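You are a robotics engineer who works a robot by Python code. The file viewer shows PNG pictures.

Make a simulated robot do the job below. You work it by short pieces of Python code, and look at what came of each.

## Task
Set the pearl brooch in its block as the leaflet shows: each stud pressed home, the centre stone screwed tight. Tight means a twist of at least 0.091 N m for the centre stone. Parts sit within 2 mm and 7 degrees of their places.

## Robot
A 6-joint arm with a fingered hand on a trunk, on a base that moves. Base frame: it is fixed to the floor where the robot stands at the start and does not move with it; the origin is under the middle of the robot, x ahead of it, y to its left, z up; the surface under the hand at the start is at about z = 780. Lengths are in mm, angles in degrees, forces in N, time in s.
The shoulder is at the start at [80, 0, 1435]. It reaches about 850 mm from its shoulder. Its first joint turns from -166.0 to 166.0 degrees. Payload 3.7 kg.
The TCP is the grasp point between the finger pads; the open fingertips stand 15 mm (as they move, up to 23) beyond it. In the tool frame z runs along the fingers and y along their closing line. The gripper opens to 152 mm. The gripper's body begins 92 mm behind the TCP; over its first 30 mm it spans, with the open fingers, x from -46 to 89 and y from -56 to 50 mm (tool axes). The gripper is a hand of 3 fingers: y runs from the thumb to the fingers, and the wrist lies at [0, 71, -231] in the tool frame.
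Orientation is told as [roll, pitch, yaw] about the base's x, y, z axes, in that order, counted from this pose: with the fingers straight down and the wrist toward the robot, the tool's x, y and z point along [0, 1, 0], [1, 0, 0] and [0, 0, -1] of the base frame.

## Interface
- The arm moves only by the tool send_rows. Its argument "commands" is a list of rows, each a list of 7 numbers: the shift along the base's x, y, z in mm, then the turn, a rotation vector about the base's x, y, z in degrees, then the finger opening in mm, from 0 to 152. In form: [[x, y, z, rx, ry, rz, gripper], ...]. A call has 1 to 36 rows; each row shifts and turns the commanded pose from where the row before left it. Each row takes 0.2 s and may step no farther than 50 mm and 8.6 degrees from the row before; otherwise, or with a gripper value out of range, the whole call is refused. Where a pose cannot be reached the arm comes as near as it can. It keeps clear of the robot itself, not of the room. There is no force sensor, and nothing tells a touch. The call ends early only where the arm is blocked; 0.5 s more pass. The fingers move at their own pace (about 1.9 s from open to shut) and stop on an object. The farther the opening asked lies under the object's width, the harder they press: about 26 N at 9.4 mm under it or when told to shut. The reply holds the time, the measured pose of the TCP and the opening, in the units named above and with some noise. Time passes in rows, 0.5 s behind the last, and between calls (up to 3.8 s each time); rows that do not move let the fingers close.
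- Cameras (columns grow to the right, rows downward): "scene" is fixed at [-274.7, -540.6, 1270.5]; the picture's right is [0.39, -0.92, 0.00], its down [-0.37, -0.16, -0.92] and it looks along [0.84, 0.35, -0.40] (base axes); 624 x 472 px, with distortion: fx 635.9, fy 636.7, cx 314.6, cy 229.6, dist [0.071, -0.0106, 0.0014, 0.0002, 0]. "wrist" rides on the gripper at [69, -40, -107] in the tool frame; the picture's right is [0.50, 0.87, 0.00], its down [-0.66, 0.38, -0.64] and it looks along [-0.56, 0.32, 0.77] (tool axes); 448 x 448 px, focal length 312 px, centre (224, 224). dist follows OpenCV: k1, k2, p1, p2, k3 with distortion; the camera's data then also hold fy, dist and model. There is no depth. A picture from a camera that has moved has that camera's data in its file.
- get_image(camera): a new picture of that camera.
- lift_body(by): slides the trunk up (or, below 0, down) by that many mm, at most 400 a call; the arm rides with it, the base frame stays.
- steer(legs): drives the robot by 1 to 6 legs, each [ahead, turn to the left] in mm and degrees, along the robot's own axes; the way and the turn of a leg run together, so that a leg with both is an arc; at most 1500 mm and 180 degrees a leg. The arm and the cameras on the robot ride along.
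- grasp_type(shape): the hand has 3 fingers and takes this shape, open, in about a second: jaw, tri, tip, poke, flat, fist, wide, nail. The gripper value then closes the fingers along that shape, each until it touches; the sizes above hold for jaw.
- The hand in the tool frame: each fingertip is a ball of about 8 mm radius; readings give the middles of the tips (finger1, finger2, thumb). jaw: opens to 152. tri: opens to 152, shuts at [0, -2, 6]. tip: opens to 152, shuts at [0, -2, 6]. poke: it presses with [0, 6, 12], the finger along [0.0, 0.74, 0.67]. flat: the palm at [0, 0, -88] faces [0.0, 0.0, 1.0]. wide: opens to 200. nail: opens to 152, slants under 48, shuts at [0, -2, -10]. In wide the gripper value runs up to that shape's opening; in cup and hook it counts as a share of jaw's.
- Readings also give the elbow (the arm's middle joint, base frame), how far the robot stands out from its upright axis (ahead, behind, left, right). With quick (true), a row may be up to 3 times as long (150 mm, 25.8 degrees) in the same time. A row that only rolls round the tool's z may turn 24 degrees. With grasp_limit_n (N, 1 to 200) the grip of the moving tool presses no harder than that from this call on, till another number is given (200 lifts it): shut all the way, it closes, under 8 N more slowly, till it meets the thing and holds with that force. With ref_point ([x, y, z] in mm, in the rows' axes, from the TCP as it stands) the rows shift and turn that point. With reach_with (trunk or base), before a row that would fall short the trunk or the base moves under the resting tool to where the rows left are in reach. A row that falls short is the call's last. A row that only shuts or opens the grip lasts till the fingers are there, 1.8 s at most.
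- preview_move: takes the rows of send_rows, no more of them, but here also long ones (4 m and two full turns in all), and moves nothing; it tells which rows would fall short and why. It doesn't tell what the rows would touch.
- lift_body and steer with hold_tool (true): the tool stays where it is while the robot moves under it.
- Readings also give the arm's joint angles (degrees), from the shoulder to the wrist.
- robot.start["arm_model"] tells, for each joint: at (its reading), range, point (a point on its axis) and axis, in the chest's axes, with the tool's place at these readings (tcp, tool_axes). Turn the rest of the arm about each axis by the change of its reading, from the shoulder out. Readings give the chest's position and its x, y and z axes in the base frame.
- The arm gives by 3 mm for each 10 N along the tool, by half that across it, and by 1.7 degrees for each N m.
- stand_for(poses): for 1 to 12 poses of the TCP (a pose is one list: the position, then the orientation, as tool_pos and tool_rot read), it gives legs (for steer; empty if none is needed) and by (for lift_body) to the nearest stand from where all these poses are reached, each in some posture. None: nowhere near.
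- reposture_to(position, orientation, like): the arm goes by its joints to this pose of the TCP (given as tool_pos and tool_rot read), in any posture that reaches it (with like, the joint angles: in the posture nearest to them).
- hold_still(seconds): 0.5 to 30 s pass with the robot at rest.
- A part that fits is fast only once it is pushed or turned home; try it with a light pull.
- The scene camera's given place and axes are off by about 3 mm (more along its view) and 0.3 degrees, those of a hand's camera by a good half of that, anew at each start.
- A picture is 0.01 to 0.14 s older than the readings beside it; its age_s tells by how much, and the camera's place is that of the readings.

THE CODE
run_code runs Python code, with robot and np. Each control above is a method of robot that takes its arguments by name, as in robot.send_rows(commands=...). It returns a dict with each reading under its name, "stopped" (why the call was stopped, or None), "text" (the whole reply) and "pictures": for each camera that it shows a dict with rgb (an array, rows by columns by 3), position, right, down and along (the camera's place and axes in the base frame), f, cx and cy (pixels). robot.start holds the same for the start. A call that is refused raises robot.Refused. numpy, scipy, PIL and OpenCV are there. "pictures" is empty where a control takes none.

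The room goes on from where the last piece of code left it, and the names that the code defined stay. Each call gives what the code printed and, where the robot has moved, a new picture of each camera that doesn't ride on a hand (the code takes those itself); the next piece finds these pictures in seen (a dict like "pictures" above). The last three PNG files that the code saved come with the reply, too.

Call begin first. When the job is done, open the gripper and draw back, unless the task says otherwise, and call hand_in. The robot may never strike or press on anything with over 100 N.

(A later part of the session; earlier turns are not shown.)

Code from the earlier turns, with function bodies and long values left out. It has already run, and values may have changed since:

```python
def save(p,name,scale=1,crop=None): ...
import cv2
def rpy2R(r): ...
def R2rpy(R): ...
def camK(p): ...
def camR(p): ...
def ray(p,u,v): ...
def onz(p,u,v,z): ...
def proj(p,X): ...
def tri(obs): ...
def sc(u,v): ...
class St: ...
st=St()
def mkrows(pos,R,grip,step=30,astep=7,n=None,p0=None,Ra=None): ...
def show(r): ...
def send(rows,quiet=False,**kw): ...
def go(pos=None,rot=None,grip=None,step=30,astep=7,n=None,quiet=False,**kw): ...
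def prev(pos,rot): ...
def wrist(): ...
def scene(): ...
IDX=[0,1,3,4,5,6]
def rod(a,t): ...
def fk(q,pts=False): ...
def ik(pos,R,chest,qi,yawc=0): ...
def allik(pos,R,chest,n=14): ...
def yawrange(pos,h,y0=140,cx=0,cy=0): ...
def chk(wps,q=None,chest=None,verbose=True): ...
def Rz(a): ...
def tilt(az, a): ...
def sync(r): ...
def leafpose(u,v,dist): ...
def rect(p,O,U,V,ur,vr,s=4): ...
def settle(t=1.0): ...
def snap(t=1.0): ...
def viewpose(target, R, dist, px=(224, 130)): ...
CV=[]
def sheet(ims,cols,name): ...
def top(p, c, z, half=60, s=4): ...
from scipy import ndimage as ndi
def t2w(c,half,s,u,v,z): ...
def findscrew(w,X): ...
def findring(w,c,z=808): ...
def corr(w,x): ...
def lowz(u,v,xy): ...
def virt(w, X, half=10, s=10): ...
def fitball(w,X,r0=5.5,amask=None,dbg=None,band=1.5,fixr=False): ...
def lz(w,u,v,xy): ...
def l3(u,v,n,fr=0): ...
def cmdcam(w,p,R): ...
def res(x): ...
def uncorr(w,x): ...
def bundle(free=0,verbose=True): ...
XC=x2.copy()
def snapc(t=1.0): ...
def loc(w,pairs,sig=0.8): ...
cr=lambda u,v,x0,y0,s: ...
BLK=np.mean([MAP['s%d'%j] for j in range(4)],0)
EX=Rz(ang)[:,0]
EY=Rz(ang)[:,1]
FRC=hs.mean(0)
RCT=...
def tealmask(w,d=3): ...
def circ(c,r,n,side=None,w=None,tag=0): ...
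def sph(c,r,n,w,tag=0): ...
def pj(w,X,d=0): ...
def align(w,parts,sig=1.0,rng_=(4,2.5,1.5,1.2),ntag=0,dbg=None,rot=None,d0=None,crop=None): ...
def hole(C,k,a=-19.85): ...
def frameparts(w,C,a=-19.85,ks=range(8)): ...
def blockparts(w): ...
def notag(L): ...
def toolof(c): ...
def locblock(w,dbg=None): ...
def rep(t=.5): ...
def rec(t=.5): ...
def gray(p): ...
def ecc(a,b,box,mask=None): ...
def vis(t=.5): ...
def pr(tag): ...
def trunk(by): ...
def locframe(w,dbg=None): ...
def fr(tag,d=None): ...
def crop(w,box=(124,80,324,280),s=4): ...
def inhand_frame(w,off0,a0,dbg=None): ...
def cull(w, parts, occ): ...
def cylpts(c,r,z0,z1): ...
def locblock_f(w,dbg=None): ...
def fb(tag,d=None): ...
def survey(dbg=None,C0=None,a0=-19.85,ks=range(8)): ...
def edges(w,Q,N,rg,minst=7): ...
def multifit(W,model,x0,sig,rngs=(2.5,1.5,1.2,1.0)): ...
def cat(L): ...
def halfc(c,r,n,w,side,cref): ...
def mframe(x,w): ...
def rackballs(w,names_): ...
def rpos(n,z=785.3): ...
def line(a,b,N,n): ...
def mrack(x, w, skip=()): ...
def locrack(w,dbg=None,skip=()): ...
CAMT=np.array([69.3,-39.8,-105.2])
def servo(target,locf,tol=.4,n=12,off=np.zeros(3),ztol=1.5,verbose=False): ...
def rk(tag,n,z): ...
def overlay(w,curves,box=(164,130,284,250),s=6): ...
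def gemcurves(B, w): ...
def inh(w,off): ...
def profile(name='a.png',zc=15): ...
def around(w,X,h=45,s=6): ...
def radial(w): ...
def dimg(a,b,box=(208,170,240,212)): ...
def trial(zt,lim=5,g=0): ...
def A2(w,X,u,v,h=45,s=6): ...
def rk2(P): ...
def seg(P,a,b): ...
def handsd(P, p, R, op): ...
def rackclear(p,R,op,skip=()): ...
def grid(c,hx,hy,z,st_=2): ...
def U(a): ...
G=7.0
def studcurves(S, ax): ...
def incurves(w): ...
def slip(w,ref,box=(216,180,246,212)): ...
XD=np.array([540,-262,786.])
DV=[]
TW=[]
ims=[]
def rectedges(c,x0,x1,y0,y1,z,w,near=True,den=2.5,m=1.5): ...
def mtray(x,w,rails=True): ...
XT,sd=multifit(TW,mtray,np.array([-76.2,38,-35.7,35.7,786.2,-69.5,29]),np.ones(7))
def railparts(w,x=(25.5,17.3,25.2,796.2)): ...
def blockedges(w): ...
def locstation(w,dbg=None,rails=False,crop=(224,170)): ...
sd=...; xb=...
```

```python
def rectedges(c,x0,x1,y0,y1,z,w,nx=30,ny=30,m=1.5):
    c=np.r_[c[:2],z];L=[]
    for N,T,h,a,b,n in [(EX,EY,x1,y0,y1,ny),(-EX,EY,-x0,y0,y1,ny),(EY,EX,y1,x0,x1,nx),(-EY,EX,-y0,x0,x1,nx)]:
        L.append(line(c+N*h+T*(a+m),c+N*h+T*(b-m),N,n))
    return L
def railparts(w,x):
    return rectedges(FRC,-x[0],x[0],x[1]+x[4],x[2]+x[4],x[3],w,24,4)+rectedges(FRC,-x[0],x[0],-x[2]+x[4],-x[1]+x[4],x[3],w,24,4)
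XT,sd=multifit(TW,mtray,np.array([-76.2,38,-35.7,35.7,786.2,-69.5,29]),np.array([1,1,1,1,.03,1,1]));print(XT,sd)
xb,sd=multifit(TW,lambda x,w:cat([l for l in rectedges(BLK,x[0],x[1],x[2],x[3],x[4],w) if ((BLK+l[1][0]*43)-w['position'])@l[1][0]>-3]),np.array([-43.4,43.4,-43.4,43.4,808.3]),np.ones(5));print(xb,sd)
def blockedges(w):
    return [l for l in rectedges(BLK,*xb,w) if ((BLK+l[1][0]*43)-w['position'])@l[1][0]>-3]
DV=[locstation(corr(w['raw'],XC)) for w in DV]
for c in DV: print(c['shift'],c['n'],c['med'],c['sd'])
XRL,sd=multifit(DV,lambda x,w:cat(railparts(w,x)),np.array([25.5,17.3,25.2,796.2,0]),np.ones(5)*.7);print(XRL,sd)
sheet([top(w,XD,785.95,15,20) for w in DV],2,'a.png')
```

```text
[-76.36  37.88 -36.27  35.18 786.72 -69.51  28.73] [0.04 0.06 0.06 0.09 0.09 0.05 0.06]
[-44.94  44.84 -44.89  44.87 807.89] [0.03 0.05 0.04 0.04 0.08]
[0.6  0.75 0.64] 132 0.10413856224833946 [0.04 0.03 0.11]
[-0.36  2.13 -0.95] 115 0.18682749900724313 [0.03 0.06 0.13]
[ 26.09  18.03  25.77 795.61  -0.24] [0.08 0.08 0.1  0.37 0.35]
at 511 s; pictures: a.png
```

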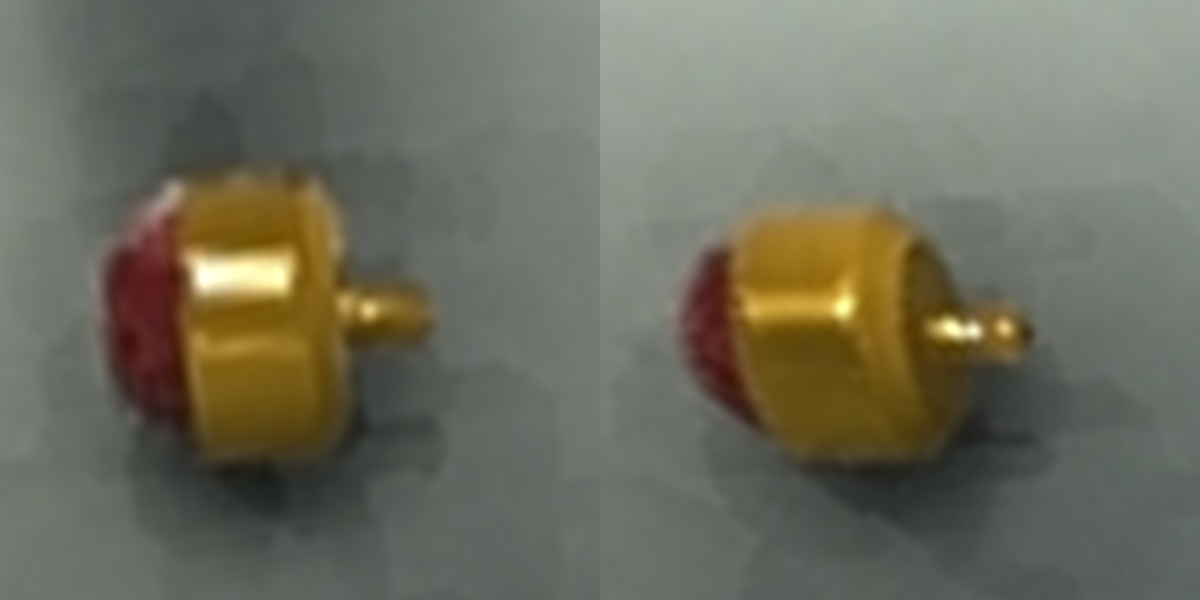

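```python
SEAT=np.array([539.35,-264.0,785.95]);AXS=U(91.5)
go([535,-262,850],[0,0,91.5],quiet=True)
r=robot.grasp_type(shape='nail');st.grip=140;go(grip=22,quiet=True,grasp_limit_n=5)
pn=SEAT+AXS*4.6-AXS*G;pn[2]=780.2
go(pn+[0,0,28],quiet=True);print(st.last['joint angles'])
c,e=servo(pn+[0,0,22],locstation)
p,R=toolof(c);b0=(p-st.pos)[2];ims=[]
for by in [-10,-4,-2,-2,-1.5,-1.5,-1.5,-1.5]:
    trunk(by);c=locstation(snapc(.5));p,R=toolof(c);print(p-pn,p-st.pos,c['op'],c['tips'][:,2],c['n'])
    if (p-st.pos)[2]-b0>1.4: break
sheet([overlay(c,studcurves(SEAT,AXS),(144,130,304,290),5)],1,'a.png')
```

```text
[23.1, 36.9, 0.0, 46.1, -38.7, -68.8, -104.6]
servo 3 err [-0.17 -0.03 -0.23] n 65 med 0.18 sd [0.09 0.1  0.25] 
[ 0.62 -0.16 12.63] [-6.65  5.38 -1.07] 22.3 [ -9.7 -10.2  -9.5] 64
[ 0.48 -0.19  8.55] [-6.79  5.35 -1.15] 22.3 [ -9.7 -10.2  -9.5] 60
[ 0.61 -0.09  6.06] [-6.65  5.45 -1.64] 22.3 [ -9.7 -10.2  -9.5] 61
[ 0.58 -0.45  4.82] [-6.69  5.09 -0.88] 22.3 [ -9.7 -10.2  -9.5] 62
[ 0.47 -0.46  3.18] [-6.79  5.08 -1.02] 22.3 [ -9.7 -10.2  -9.5] 61
[ 0.33 -0.31  1.18] [-6.94  5.23 -1.52] 22.3 [ -9.7 -10.2  -9.5] 64
[ 0.54 -0.38  0.42] [-6.73  5.16 -0.78] 22.3 [ -9.7 -10.2  -9.5] 65
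[ 0.48 -0.34 -1.96] [-6.78  5.2  -1.66] 22.3 [ -9.7 -10.2  -9.5] 67
at 529 s; pictures: scene, a.png
```

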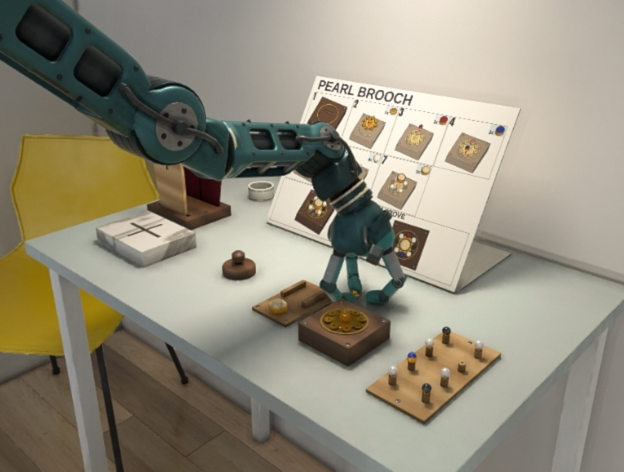

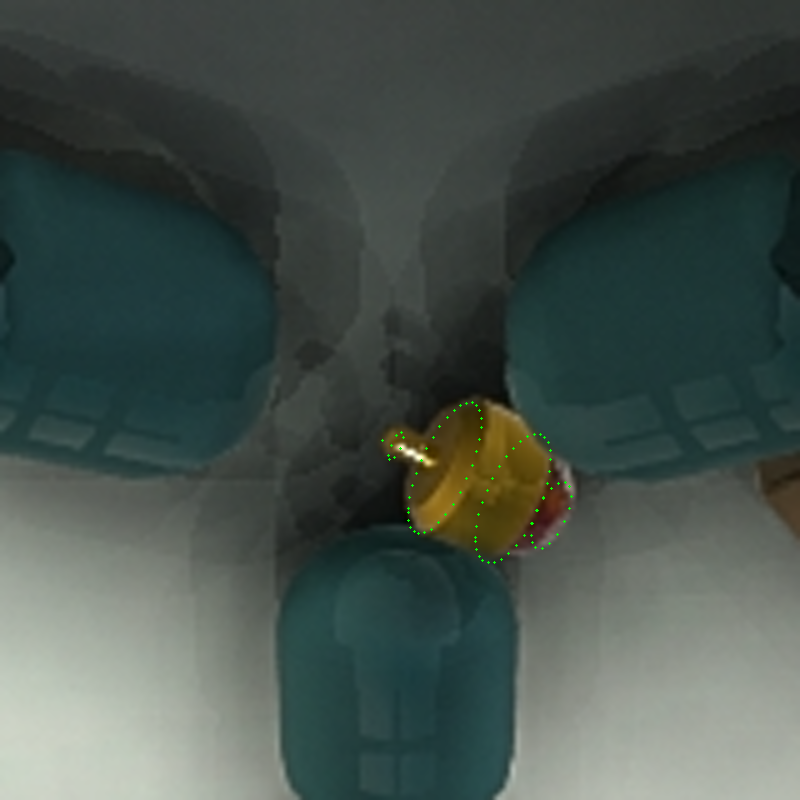

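```python
b0=-1.2
for by in [-1.5]*5:
    trunk(by);c=locstation(snapc(.5));p,R=toolof(c);print(p-pn,p-st.pos,c['tp'][2],c['op'],c['tips'][:,2],radial(c),c['n'])
    if (p-st.pos)[2]-b0>1.2: break
s=scene()
sheet([overlay(c,studcurves(SEAT,AXS),(144,130,304,290),5),cv2.resize(np.asarray(s['rgb'])[245:325,318:398],None,fx=10,fy=10,interpolation=cv2.INTER_CUBIC)],2,'a.png')
```

```text
[ 0.7  -0.49 -2.69] [-6.57  5.05 -0.89] 778.1 22.2 [ -9.7 -10.2 -10. ] [19.01 19.56 19.  ] 66
[ 0.46 -0.05 -3.1 ] [-6.81  5.49  0.2 ] 777.8 22.8 [-10.  -10.2 -10. ] [18.97 19.56 19.  ] 68
at 531 s; pictures: scene, a.png
```

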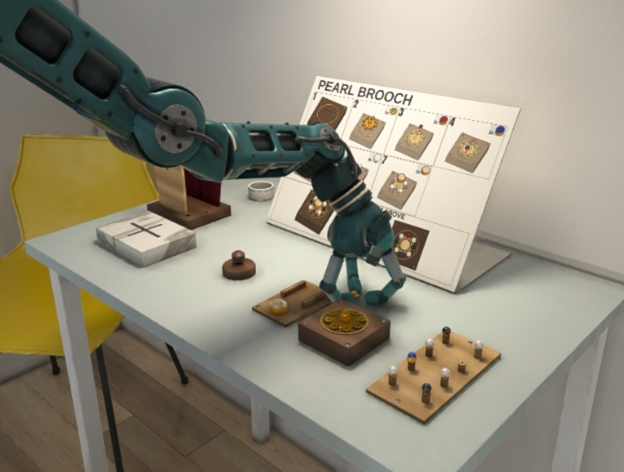

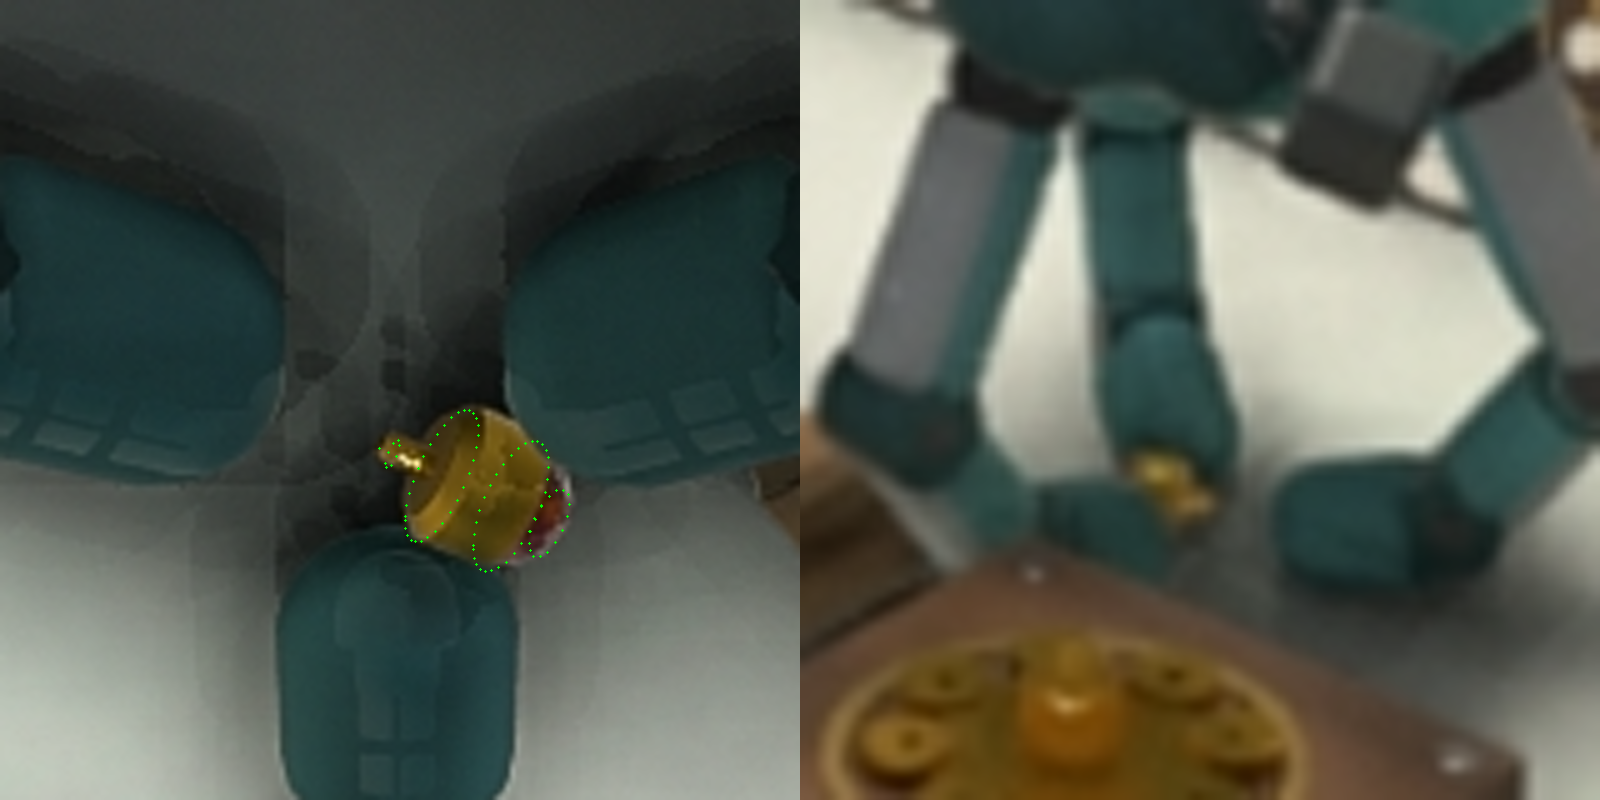

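```python
trunk(1);go(grip=4,grasp_limit_n=5,quiet=True);settle(1);c=locstation(snapc(.5));p,R=toolof(c);print(p-pn,c['op'],radial(c),c['tips'][:,2])
S_in=R.T@(SEAT-p);A_in=R.T@AXS;bx=(174,170,274,270)
ims=[overlay(c,incurves(c),bx,6)]
trunk(4);w=snapc(1);print(w['op'],radial(w));ims.append(overlay(w,incurves(w),bx,6))
for d in [(3,0,0),(-3,3,0),(0,-3,0)]*2: go(st.pos+d,n=4,quiet=True)
w=snapc(3);print(w['op'],radial(w));ims.append(overlay(w,incurves(w),bx,6))
sheet(ims,3,'a.png')
```

```text
[ 0.77 -0.03 -3.34] 12.0 [14.23 14.01 12.13] [-10.9 -10.5 -12.4]
11.9 [14.23 14.01 12.13]
11.9 [14.23 14.01 12.13]
at 546 s; pictures: scene, a.png
```

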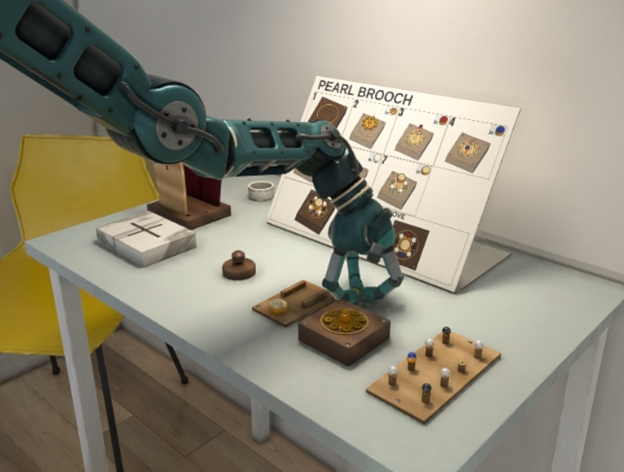

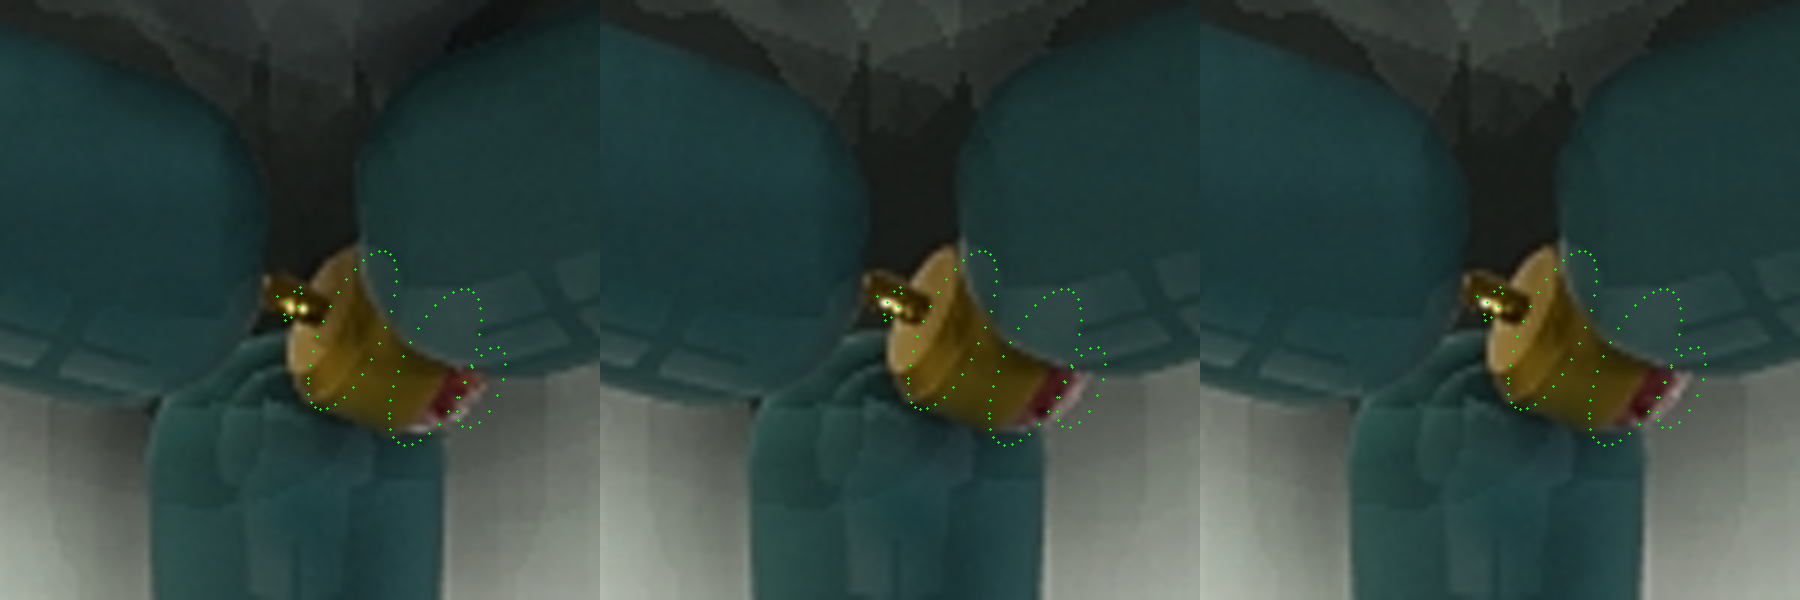

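```python
GAPC=np.array([np.cos(np.radians(-30)),np.sin(np.radians(-30)),0])
qn=st.last['joint angles'];print(st.last['chest position'])
def bestik(p,R,hs=(1300,1350,1400,1450),seeds=None,xy=(0,0)):
    out=[]
    for h in hs:
        best=None
        for qi in seeds or ([30,25,0,70,-35,-80,-110],[45,25,0,70,30,-70,120],[30,30,0,60,-30,-100,-20]):
            q,e=ik(p,R,[xy[0],xy[1],h],qi)
            if best is None or e<best[1]: best=(q,e)
            if e<.5: break
        out.append((h,np.round(best[0][IDX]).astype(int).tolist(),round(best[1],1)))
    return out
for az in (25.2,115.2):
    C=np.r_[BLK[:2],813.7]+U(az)*(63.5-6.5)
    print('corner',az,C)
    print(' lay',bestik(C,rpy2R([0,0,az])))
    for t in(30,40):
        R3=tilt(az+180,t)@rpy2R([0,0,az+60]);print(' pick',t,bestik(C-R3@(GAPC*7+[0,0,8.5]),R3))
C=np.r_[FRC[:2],801.5]+EX*21+EY*21.7
for az in(-20,-5):
    print('rail far',az,' lay',bestik(C,rpy2R([0,0,az])))
    R3=tilt(az+180,30)@rpy2R([0,0,az+60]);print(' pick',bestik(C-R3@(GAPC*7+[0,0,8.5]),R3))
```

```text
[0.2, -0.7, 1333.2]
corner 25.2 [ 478.18 -262.03  813.7 ]
 lay [(1300, [27, 42, 50, -34, -115, -60], np.float64(0.4)), (1350, [27, 46, 30, -31, -102, -51], np.float64(0.0)), (1400, [27, 49, 13, -30, -87, -44], np.float64(13.9)), (1450, [27, 45, 13, -31, -79, -40], np.float64(34.9))]
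 pick 30 [(1300, [15, 55, 13, -59, -86, -96], np.float64(2.6)), (1350, [16, 51, 13, -59, -81, -91], np.float64(19.5)), (1400, [16, 46, 13, -60, -74, -87], np.float64(38.7)), (1450, [17, 43, 13, -61, -68, -82], np.float64(60.3))]
 pick 40 [(1300, [13, 53, 13, -63, -89, -98], np.float64(25.0)), (1350, [14, 49, 13, -63, -83, -93], np.float64(42.3)), (1400, [14, 46, 13, -63, -77, -88], np.float64(61.7)), (1450, [15, 42, 13, -64, -71, -84], np.float64(83.3))]
corner 115.2 [ 402.34 -234.72  813.7 ]
 lay [(1300, [30, 9, 106, -22, -81, -148], np.float64(0.0)), (1350, [30, 7, 97, -23, -71, -144], np.float64(0.0)), (1400, [30, 7, 86, -25, -61, -140], np.float64(0.0)), (1450, [30, 8, 73, -28, -50, -133], np.float64(0.0))]
 pick 30 [(1300, [31, -10, 117, 7, -47, 142], np.float64(0.0)), (1350, [31, -11, 107, 9, -36, 140], np.float64(0.0)), (1400, [31, -10, 95, 12, -26, 136], np.float64(0.0)), (1450, [31, -7, 81, 21, -15, 127], np.float64(0.0))]
 pick 40 [(1300, [26, -15, 114, -3, -32, 146], np.float64(0.0)), (1350, [26, -14, 103, -4, -21, 147], np.float64(0.0)), (1400, [26, -12, 90, -8, -10, 152], np.float64(0.0)), (1450, [26, -9, 75, -135, -2, -82], np.float64(0.0))]
rail far -20  lay [(1300, [21, 58, 13, -1, -110, -1], np.float64(6.8)), (1350, [21, 54, 13, -1, -103, -1], np.float64(22.1)), (1400, [21, 50, 13, -1, -95, -1], np.float64(39.9)), (1450, [21, 45, 13, -1, -86, -1], np.float64(60.6))]
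 pick [(1300, [16, 59, 13, -33, -107, -64], np.float64(69.5)), (1350, [16, 55, 13, -32, -100, -61], np.float64(84.2)), (1400, [16, 51, 13, -31, -94, -58], np.float64(101.1)), (1450, [16, 47, 13, -31, -87, -55], np.float64(120.1))]
rail far -5  lay [(1300, [20, 58, 13, -10, -109, -15], np.float64(5.3)), (1350, [20, 54, 13, -10, -102, -14], np.float64(20.6)), (1400, [20, 49, 13, -9, -94, -13], np.float64(38.6)), (1450, [20, 45, 13, -9, -86, -12], np.float64(59.4))]
 pick [(1300, [12, 58, 13, -41, -101, -74], np.float64(59.6)), (1350, [12, 54, 13, -40, -95, -70], np.float64(74.8)), (1400, [12, 50, 13, -40, -89, -66], np.float64(92.1)), (1450, [13, 46, 13, -40, -82, -63], np.float64(111.6))]
at 546 s; pictures: none, as the robot has not moved
```

```python
PINCH=GAPC*7+[0,0,-9.0]
C=np.r_[BLK[:2],813.7]+U(25.2)*(63.5-6.5)
print(bestik(C-rpy2R([0,0,85])@PINCH,rpy2R([0,0,85]),(1240,1270,1300)))
for t in(30,35):
    R3=tilt(205.2,t)@rpy2R([0,0,85.2]);print(' pick',t,bestik(C-R3@PINCH,R3,(1200,1230,1260,1290)))
R4=tilt(354,50)@rpy2R([0,0,54]);print('place',bestik(rpos('red',802.6)-R4@PINCH,R4,(1230,1280,1330)))
print('turn',bestik(np.array([528,-275,778]),rpy2R([0,0,55]),(1230,1260,1290,1320)))
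```

```text
[(1240, [25, 30, 85, -38, -97, -120], np.float64(0.0)), (1270, [25, 28, 80, -37, -92, -117], np.float64(0.0)), (1300, [25, 28, 75, -37, -87, -113], np.float64(0.0))]
 pick 30 [(1200, [16, 44, 55, -61, -102, -124], np.float64(0.0)), (1230, [16, 44, 48, -60, -99, -117], np.float64(0.0)), (1260, [16, 46, 38, -59, -94, -110], np.float64(0.0)), (1290, [16, 54, 13, -59, -86, -96], np.float64(0.6))]
 pick 35 [(1200, [15, 47, 46, -64, -102, -121], np.float64(0.0)), (1230, [15, 49, 36, -62, -98, -114], np.float64(0.0)), (1260, [15, 56, 13, -61, -90, -100], np.float64(1.5)), (1290, [15, 53, 13, -61, -87, -97], np.float64(11.0))]
place [(1230, [62, 22, 86, 1, -66, -101], np.float64(0.0)), (1280, [62, 22, 77, 1, -56, -101], np.float64(0.0)), (1330, [62, 22, 64, 1, -44, -101], np.float64(0.0))]
turn [(1230, [24, 46, 49, -40, -101, -85], np.float64(0.0)), (1260, [24, 47, 40, -39, -95, -80], np.float64(0.0)), (1290, [24, 52, 25, -39, -86, -73], np.float64(0.0)), (1320, [24, 54, 13, -40, -78, -66], np.float64(7.9))]
at 546 s; pictures: none, as the robot has not moved
```

```python
def trunk_to(h):
    by=h-st.last['chest position'][2];a=np.array(st.last['tool_pos'])
    r=robot.lift_body(by=float(by),hold_tool=True);st.last=r;r=settle(.5)
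    st.pos=np.array(r['tool_pos']);st.R=rpy2R(r['tool_rot']);print('trunk',r['chest position'],'tool moved',st.pos-a,r['stopped'],r['joint angles'],r['elbow'])
trunk(14);go([548,-285,st.pos[2]],step=6,quiet=True)
trunk_to(1255)
go([535,-292,796],[0,0,58],step=6,astep=4);w=snapc(.5);ims=[overlay(w,incurves(w),bx,6)]
print(w['tp'],w['op']);sheet(ims,1,'a.png')
```

```text
trunk [1.7, 0.5, 1258.3] tool moved [ 0.  -0.1  0.5] None [24.7, 38.9, 0.0, 61.1, -35.6, -81.5, -116.6] [298.9, -99.9, 1015.2]
t 554.4 pos [533.9, -291.9, 796.6] rot [-0.1, -0.2, 58.1] open 11.9 stop None J [25.3, 49.2, 0.0, 40.7, -39.6, -94.0, -84.9]
[ 534.  -291.8  796.7] 11.9
at 555 s; pictures: scene, a.png
```

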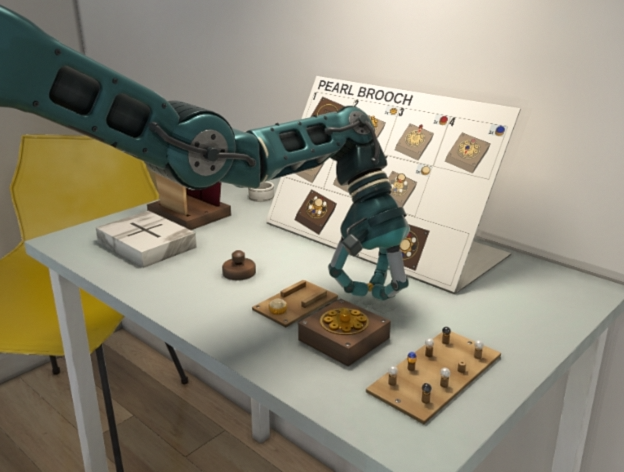

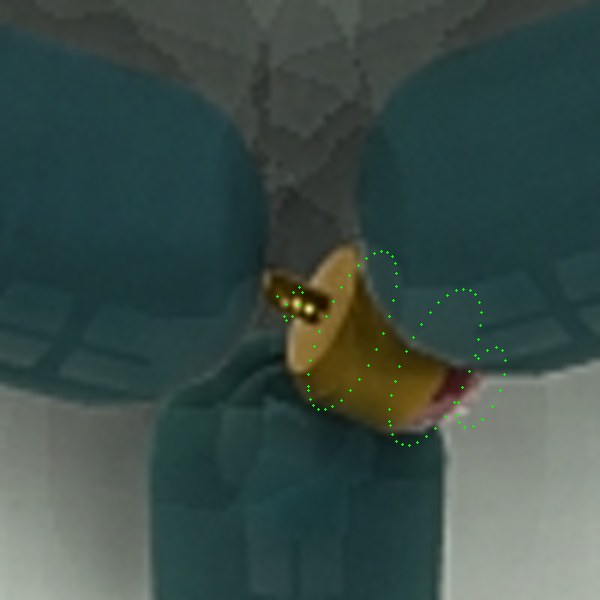

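```python
go([543,-297,792],step=5,quiet=True);w=snapc(.5);c=locstation(w);print(c['shift'],c['n'],c['sd'],w['tp'])
trunk(777.3-w['tp'][2]);w=snapc(.5);print(w['tp'],w['op'])
p,R=toolof(w);XD=p+R@(S_in+A_in*3)
go(grip=22,quiet=True);settle(1);trunk(40)
def relocate(yaws,XD,zmin):
    out=[]
    for yaw in yaws:
        R=rpy2R([0,0,yaw]);p=viewpose(XD,R,165,(224,190));p[2]=max(p[2],zmin)
        go(p,R,quiet=True);c=locstation(snapc(1));out.append(c);print(c['shift'],c['n'],c['sd'])
    return out
go(grip=44,quiet=True);DV=relocate([80,118],XD,830)
sheet([top(w,XD,785.95,15,20) for w in DV],2,'a.png');print(XD)
```

```text
[ 0.41 -1.31  0.96] 54 [0.05 0.09 0.21] [ 542.4 -297.1  792.1]
[ 542.4 -295.9  778.7] 11.9
[-0.86  1.8  -0.51] 96 [0.03 0.09 0.19]
[-1.64  3.05 -2.72] 78 [0.04 0.12 0.13]
[ 544.04 -291.34  786.68]
at 569 s; pictures: scene, a.png
```

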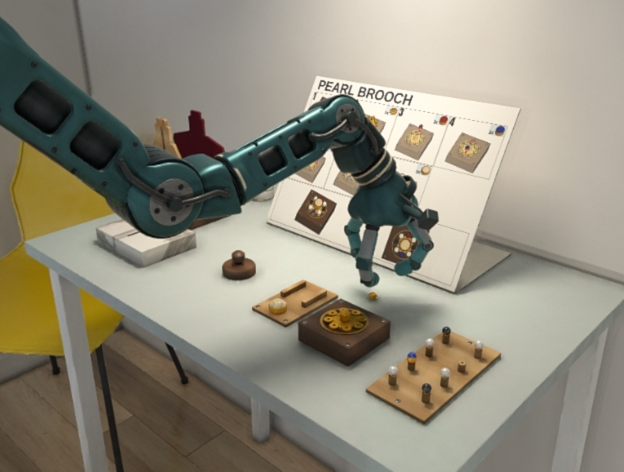

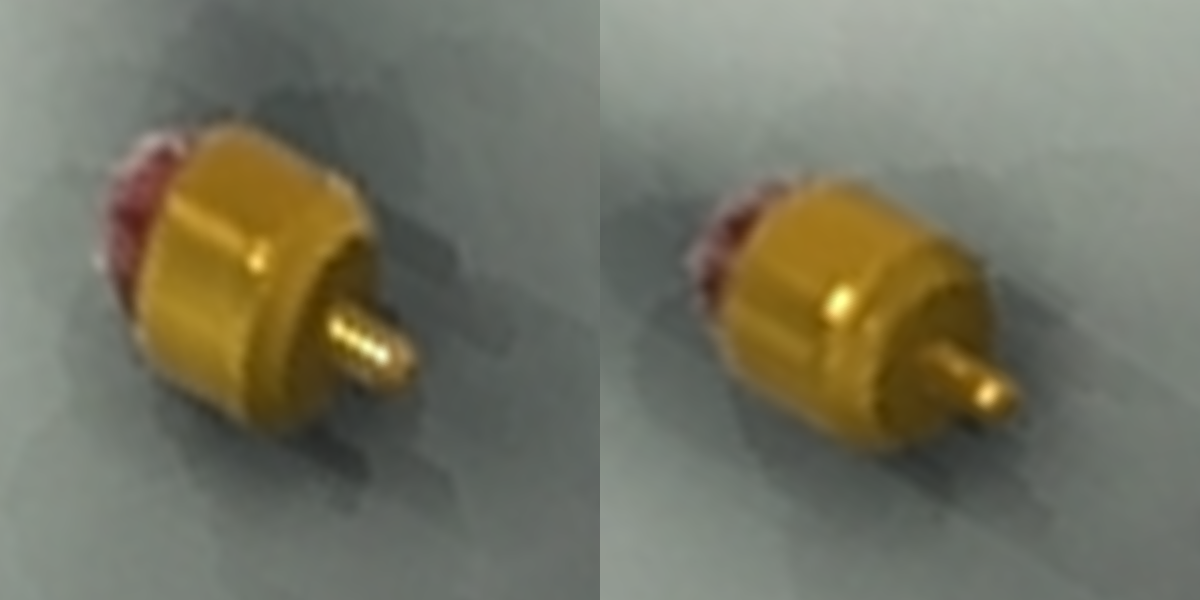

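```python
def gemcentroid(w,X,z,h=22):
    u,v=np.round(pj(w,np.array([X]))[0]).astype(int);im=np.asarray(w['rgb'])[v-h:v+h,u-h:u+h].astype(float)
    m=(im[...,0]-im[...,2])/(im.sum(2)+20)>.13
    lab,n=ndi.label(ndi.binary_closing(m,iterations=2));k=np.bincount(lab.ravel())[1:].argmax()+1;m=ndi.binary_fill_holes(lab==k)
    cy,cx=ndi.center_of_mass(m);return onz(w,u-h+cx,v-h+cy,z),m.sum()
AXS=U(57);R2_=rpy2R([0,0,117]);Xc=np.array([542.9,-292.9,785.95])+AXS*4.6
go(Xc-R2_@PINCH+[0,0,30],R2_,grip=22,quiet=True);go(st.pos+[0,0,-10],quiet=True)
for i in range(6):
    w=snapc(.5);Xc,ar=gemcentroid(w,Xc,785.95);p,R=toolof(w);o=R.T@(Xc-p);e=(Xc-(p+R@PINCH));print(o,e,ar)
    if np.hypot(*e[:2])<.7: break
    go(st.pos+[e[0],e[1],0],quiet=True)
SEAT=Xc-AXS*4.8
trunk(-10);w=snapc(.5);Xc,ar=gemcentroid(w,Xc,785.95);p,R=toolof(w);print(Xc-(p+R@PINCH),p,w['tp'])
trunk(777.5-(p[2]+w['tp'][2])/2);w=snapc(.5);Xc,ar=gemcentroid(w,Xc,785.95);p,R=toolof(w);print(Xc-(p+R@PINCH),p,w['tp'],st.pos)
SEAT=Xc-AXS*4.8
sheet([overlay(w,studcurves(SEAT,AXS),bx,6)],1,'a.png')
```

```text
[ 5.   -6.11 12.42] [  1.98  -1.7  -21.44] 731
[ 5.87 -1.91 13.37] [ -0.71   1.61 -22.36] 721
[ 6.86 -5.01 11.37] [ -0.14  -1.58 -20.38] 735
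[ 6.29 -3.36 11.49] [ -0.42   0.13 -20.49] 743
[-0.57 -0.79 -8.53] [ 548.91 -285.6   785.48] [ 548.8 -284.5  786.6]
[ 0.07 -0.41 -2.39] [ 549.26 -283.65  779.35] [ 549.3 -285.7  778.9] [ 550.34 -284.83  778.41]
at 577 s; pictures: scene, a.png
```

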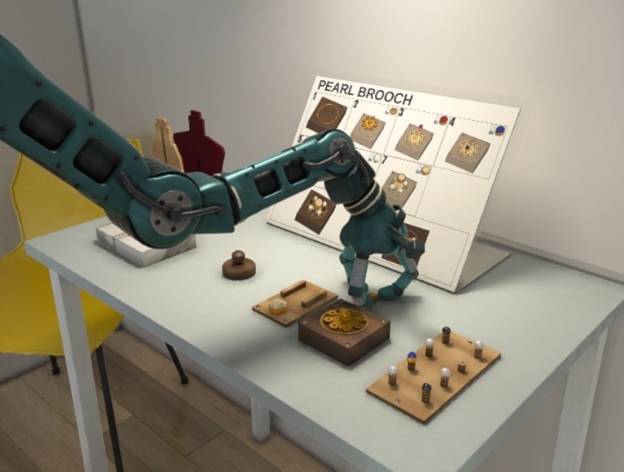

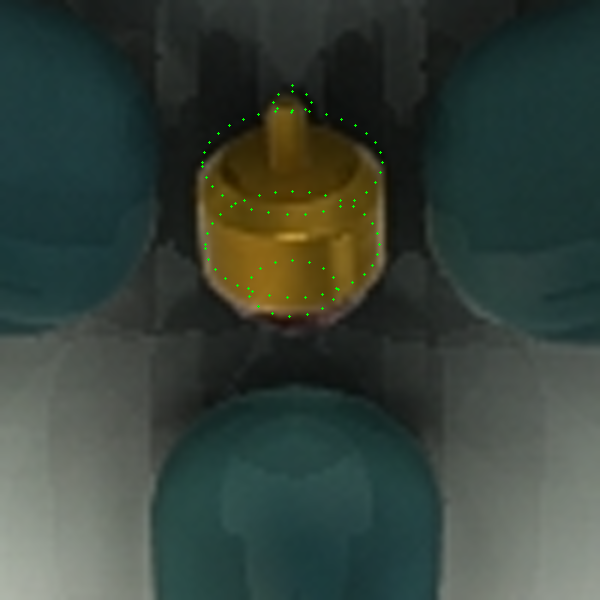

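```python
go(st.pos+AXS*2,quiet=True);trunk(-2.2);w=snapc(.5);p,R=toolof(w);print(p,w['tp'],st.pos);ims=[crop(w,bx,6)]
go(grip=6,grasp_limit_n=5,quiet=True);settle(1);w=snapc(.5);print(w['op'],radial(w),w['tips'][:,2]);ims.append(crop(w,bx,6))
trunk(5)
for d in [(3,0,0),(-3,3,0),(0,-3,0)]: go(st.pos+d,n=4,quiet=True)
w=snapc(2);print(w['op'],radial(w));ims.append(crop(w,bx,6));Wn=w
sheet(ims,3,'a.png')
```

```text
[ 550.98 -282.49  777.37] [ 551.2 -283.7  779.7] [ 551.43 -283.15  776.21]
13.2 [14.18  8.94 13.53] [-10.9 -13.  -11.4]
11.4 [13.43  8.94 14.  ]
at 587 s; pictures: scene, a.png
```

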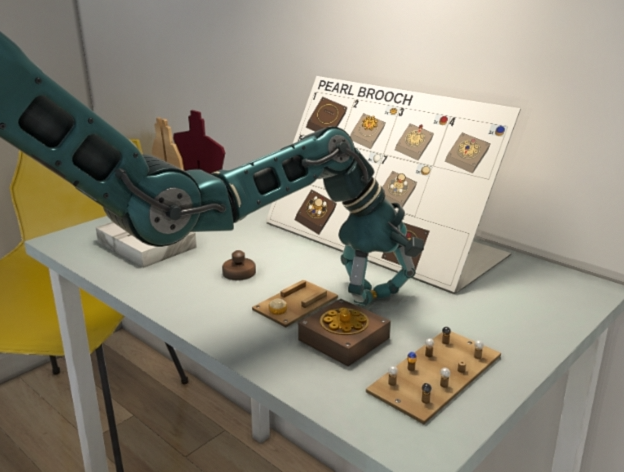

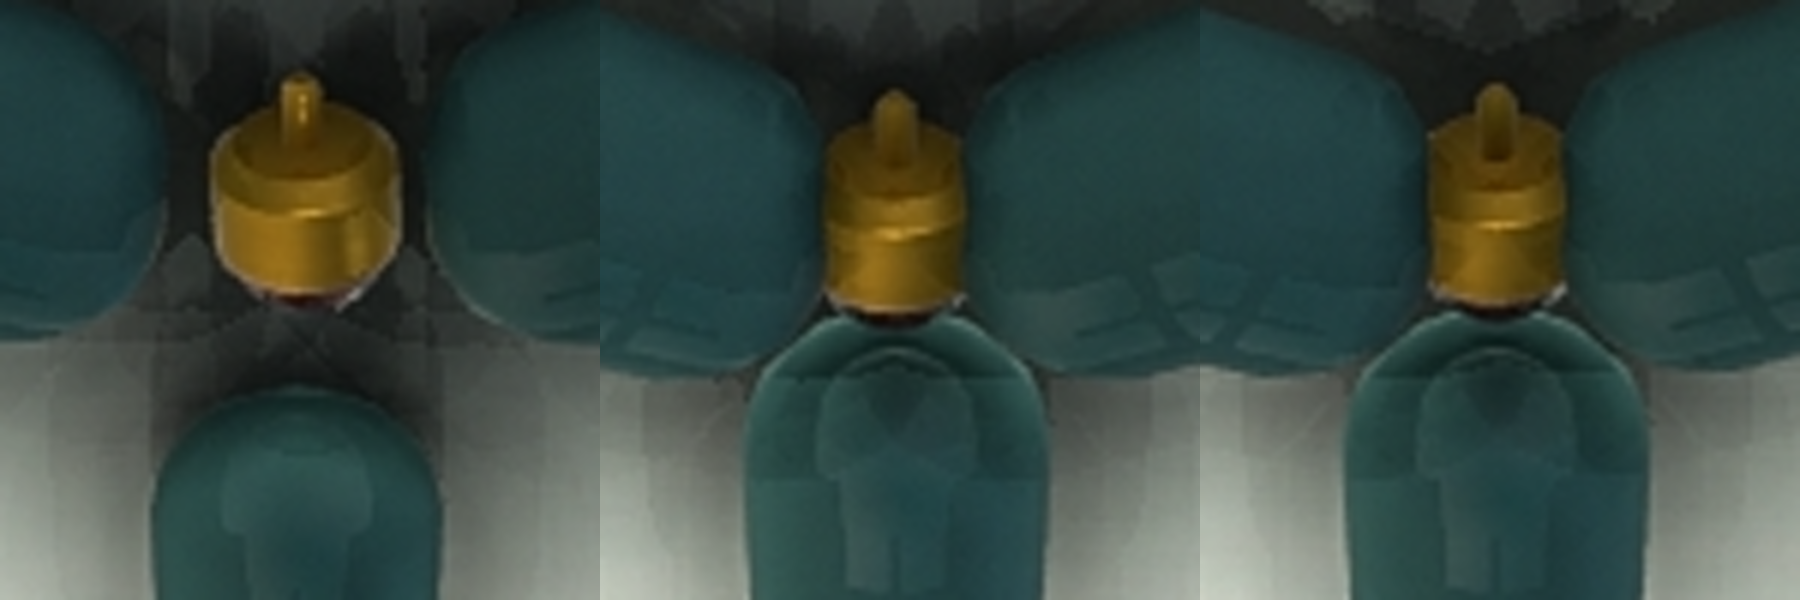

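```python
def toolray(u,v):
    d=RCT@np.array([(u-223.5)/312.45,(v-223.5)/312.45,1]);return CAMT,d/np.linalg.norm(d)
def toolonz(u,v,z):
    o,d=toolray(u,v);return o+d*(z-o[2])/d[2]
sb=toolonz(*cr(297,152,174,170,6),-8.45);tb=toolonz(*cr(297,100,174,170,6),-8.45);print(sb,tb,sb@GAPC,tb@GAPC)
S_in=sb;A_in=-GAPC.copy();MID=S_in+A_in*4.6
C=np.r_[BLK[:2],813.75]+U(25.2)*56.3
Rc_=rpy2R([0,0,85.2]);pc=C-Rc_@MID;print(pc)
trunk(38);go(pc+[0,0,16],Rc_,step=7,astep=4,quiet=True)
def locst2(w,dbg=None):
    p,R=toolof(w);occ=[np.concatenate(incurves(w))]
    L=[mtray(XT,w)]+blockedges(w)+[p_[:2] for p_ in blockparts(w)];P,N=cat(L)
    return align(w,cull(w,[(P,N,np.zeros(len(P)))],occ),dbg=dbg,crop=(224,170),rng_=(6,4,2.5,1.5,1.2))
c,e=servo(C+[0,0,6],locst2,off=MID)
dbg=[];c=locst2(snapc(.5),dbg);sheet([dbg[0],overlay(c,incurves(c),(164,150,284,270),6)],2,'a.png');print(st.last['chest position'])
```

```text
[11.05 -6.35 -8.45] [14.39 -8.28 -8.45] 12.740011929467268 16.600904752347237
[ 484.93 -258.88  805.3 ]
servo 4 err [-0.36 -0.12  0.29] n 207 med 0.18 sd [0.03 0.02 0.05] 
[0.0, -0.9, 1302.5]
at 595 s; pictures: scene, a.png
```

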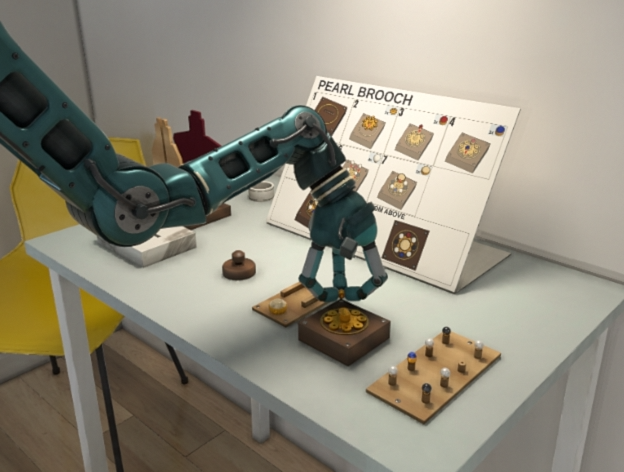

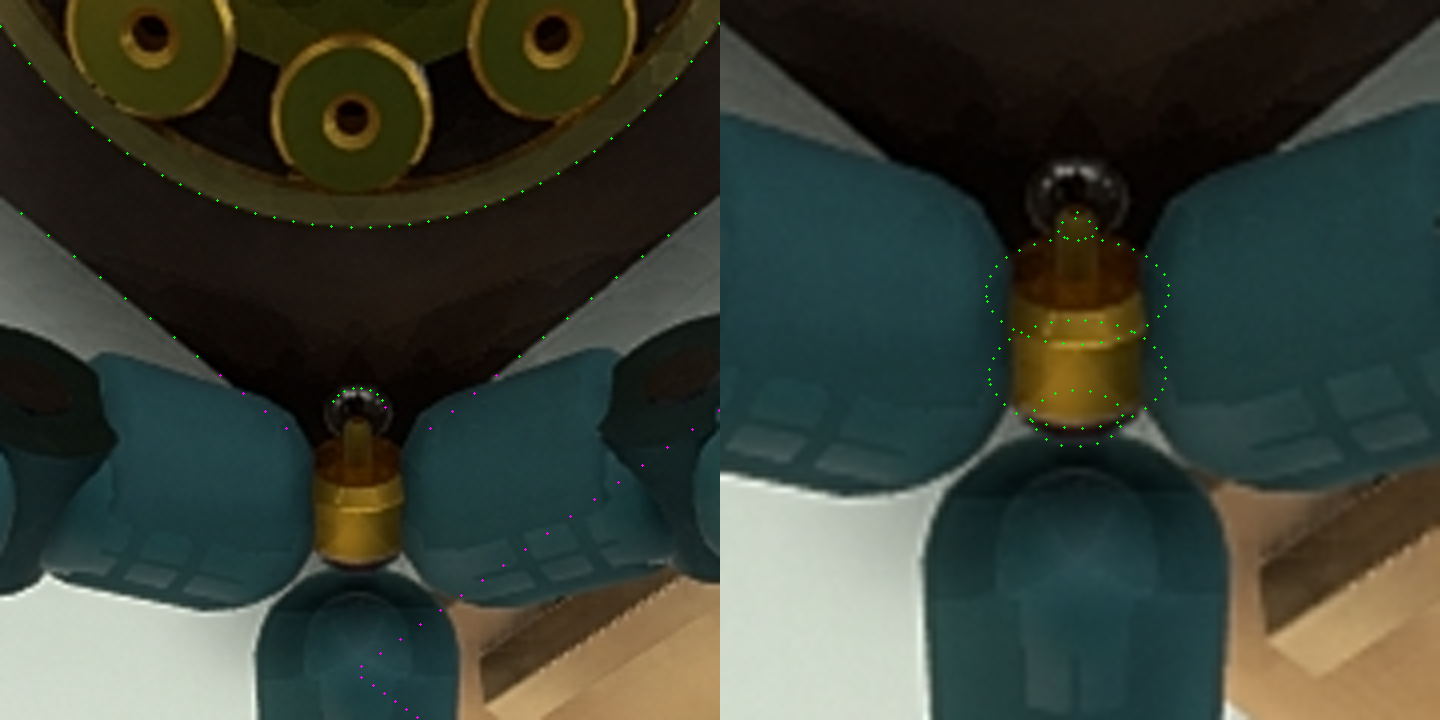

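```python
def stc(tag):
    c=locst2(snapc(.5));p,R=toolof(c);print(tag,p+R@MID-C,p-st.pos,c['op']);return c,p+R@MID-C
trunk(-4);c,d=stc('a');trunk(-d[2]-.4);c,d=stc('b');ims=[overlay(c,incurves(c),bx,6)]
go(grip=17,quiet=True);settle(1);c,d=stc('open');ims.append(overlay(c,incurves(c),bx,6))
settle(3);c,d=stc('wait');ims.append(overlay(c,incurves(c),bx,6))
sheet(ims,3,'a.png')
```

```text
a [0.46 0.04 1.09] [-0.82  1.04 -0.12] 11.5
b [0.35 0.13 0.45] [-0.94  1.14  0.72] 11.7
open [0.34 0.19 0.09] [-0.95  1.21  0.36] 16.0
wait [0.34 0.18 0.1 ] [-0.95  1.19  0.38] 16.1
at 604 s; pictures: scene, a.png
```

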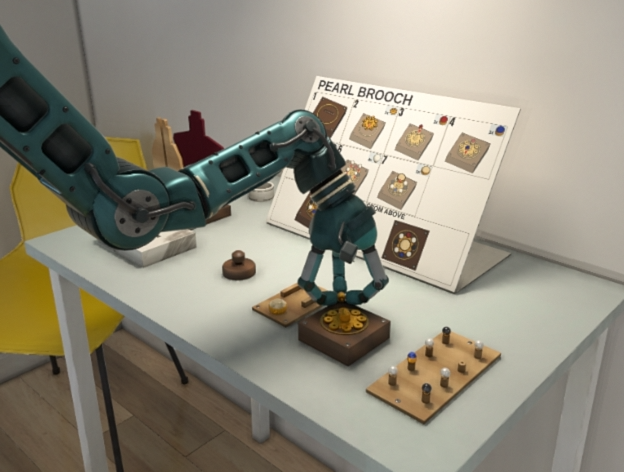

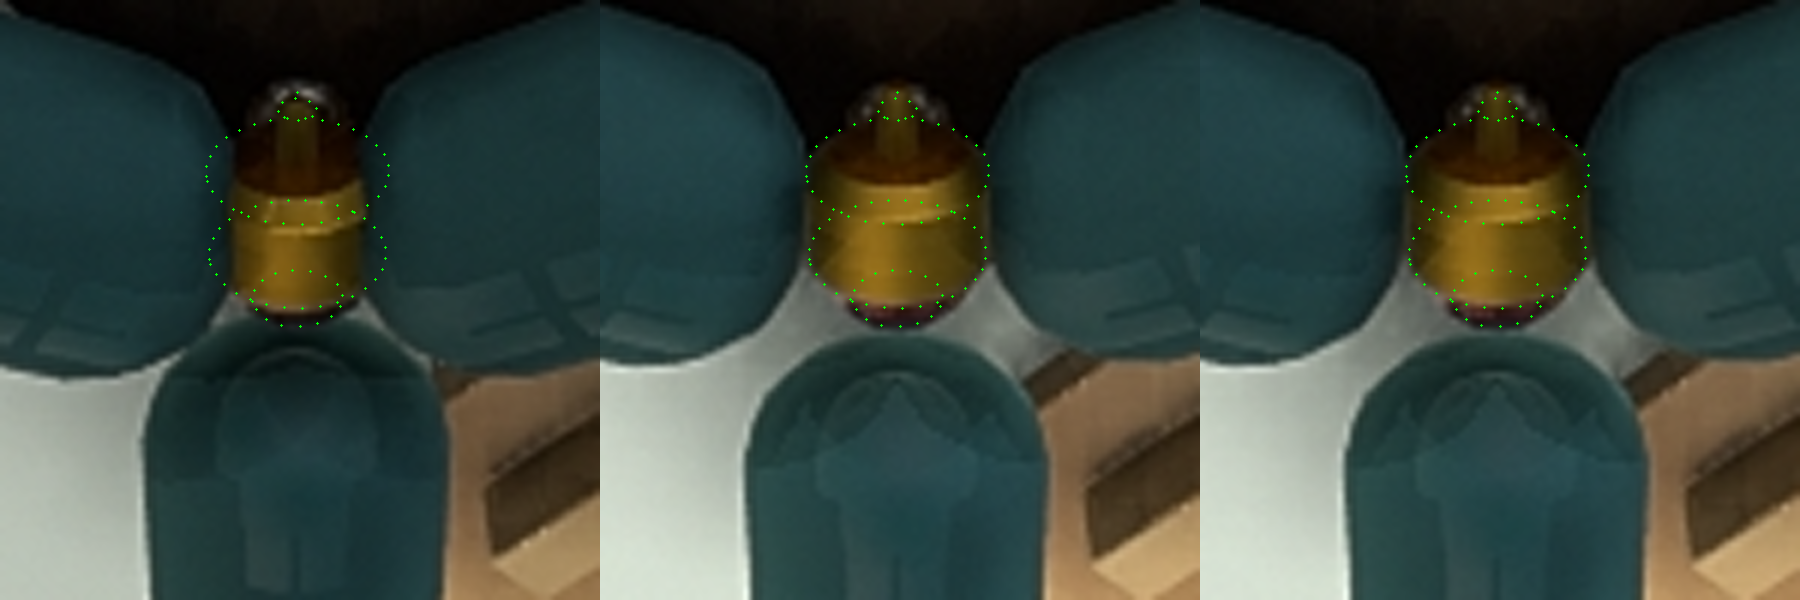

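```python
p,R=toolof(c);SEAT=p+R@S_in;SEAT[2]=813.75;AXS=U(25.2)
go(grip=23,quiet=True);settle(1);trunk(16);w=snapc(1);ims=[overlay(locst2(w),studcurves(SEAT,AXS),(164,130,284,250),5)]
trunk_to(1250)
PINCH=GAPC*7.8+[0,0,-9.3]
R3=tilt(205.2,28)@rpy2R([0,0,85.2]);Cm=SEAT+AXS*5.0;p3=Cm-R3@PINCH
if chk([(p3+[0,0,22],R3)])<1:
    go(st.pos+[0,0,6],quiet=True);go(p3+[0,0,22],R3,step=10,astep=5,quiet=True)
    def locst3(w,dbg=None):
        occ=[np.concatenate(studcurves(SEAT,AXS))]
        L=[mtray(XT,w)]+blockedges(w)+[p_[:2] for p_ in blockparts(w)];P,N=cat(L)
        return align(w,cull(w,[(P,N,np.zeros(len(P)))],occ),dbg=dbg,crop=(224,170),rng_=(6,4,2.5,1.5,1.2))
    c,e=servo(Cm+[0,0,17],locst3,off=PINCH)
    ims.append(overlay(c,studcurves(SEAT,AXS),(164,130,284,250),5));print(st.last['joint angles'])
sheet(ims,2,'a.png')
```

```text
trunk [-0.7, -0.3, 1250.8] tool moved [0.2 0.1 0.6] None [24.8, 30.1, 0.0, 85.0, -37.4, -97.3, -121.2] [264.1, -85.8, 972.5]
[ 481. -261.  824.] [25. 14. 88.] q [  16.   43.    0.   51.  -59.  -99. -118.] worst 0.0
servo 3 err [-0.36  0.09  0.83] n 253 med 0.21 sd [0.02 0.02 0.05] 
[16.4, 43.0, 0.0, 50.4, -58.2, -98.2, -117.5]
at 614 s; pictures: scene, a.png
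```

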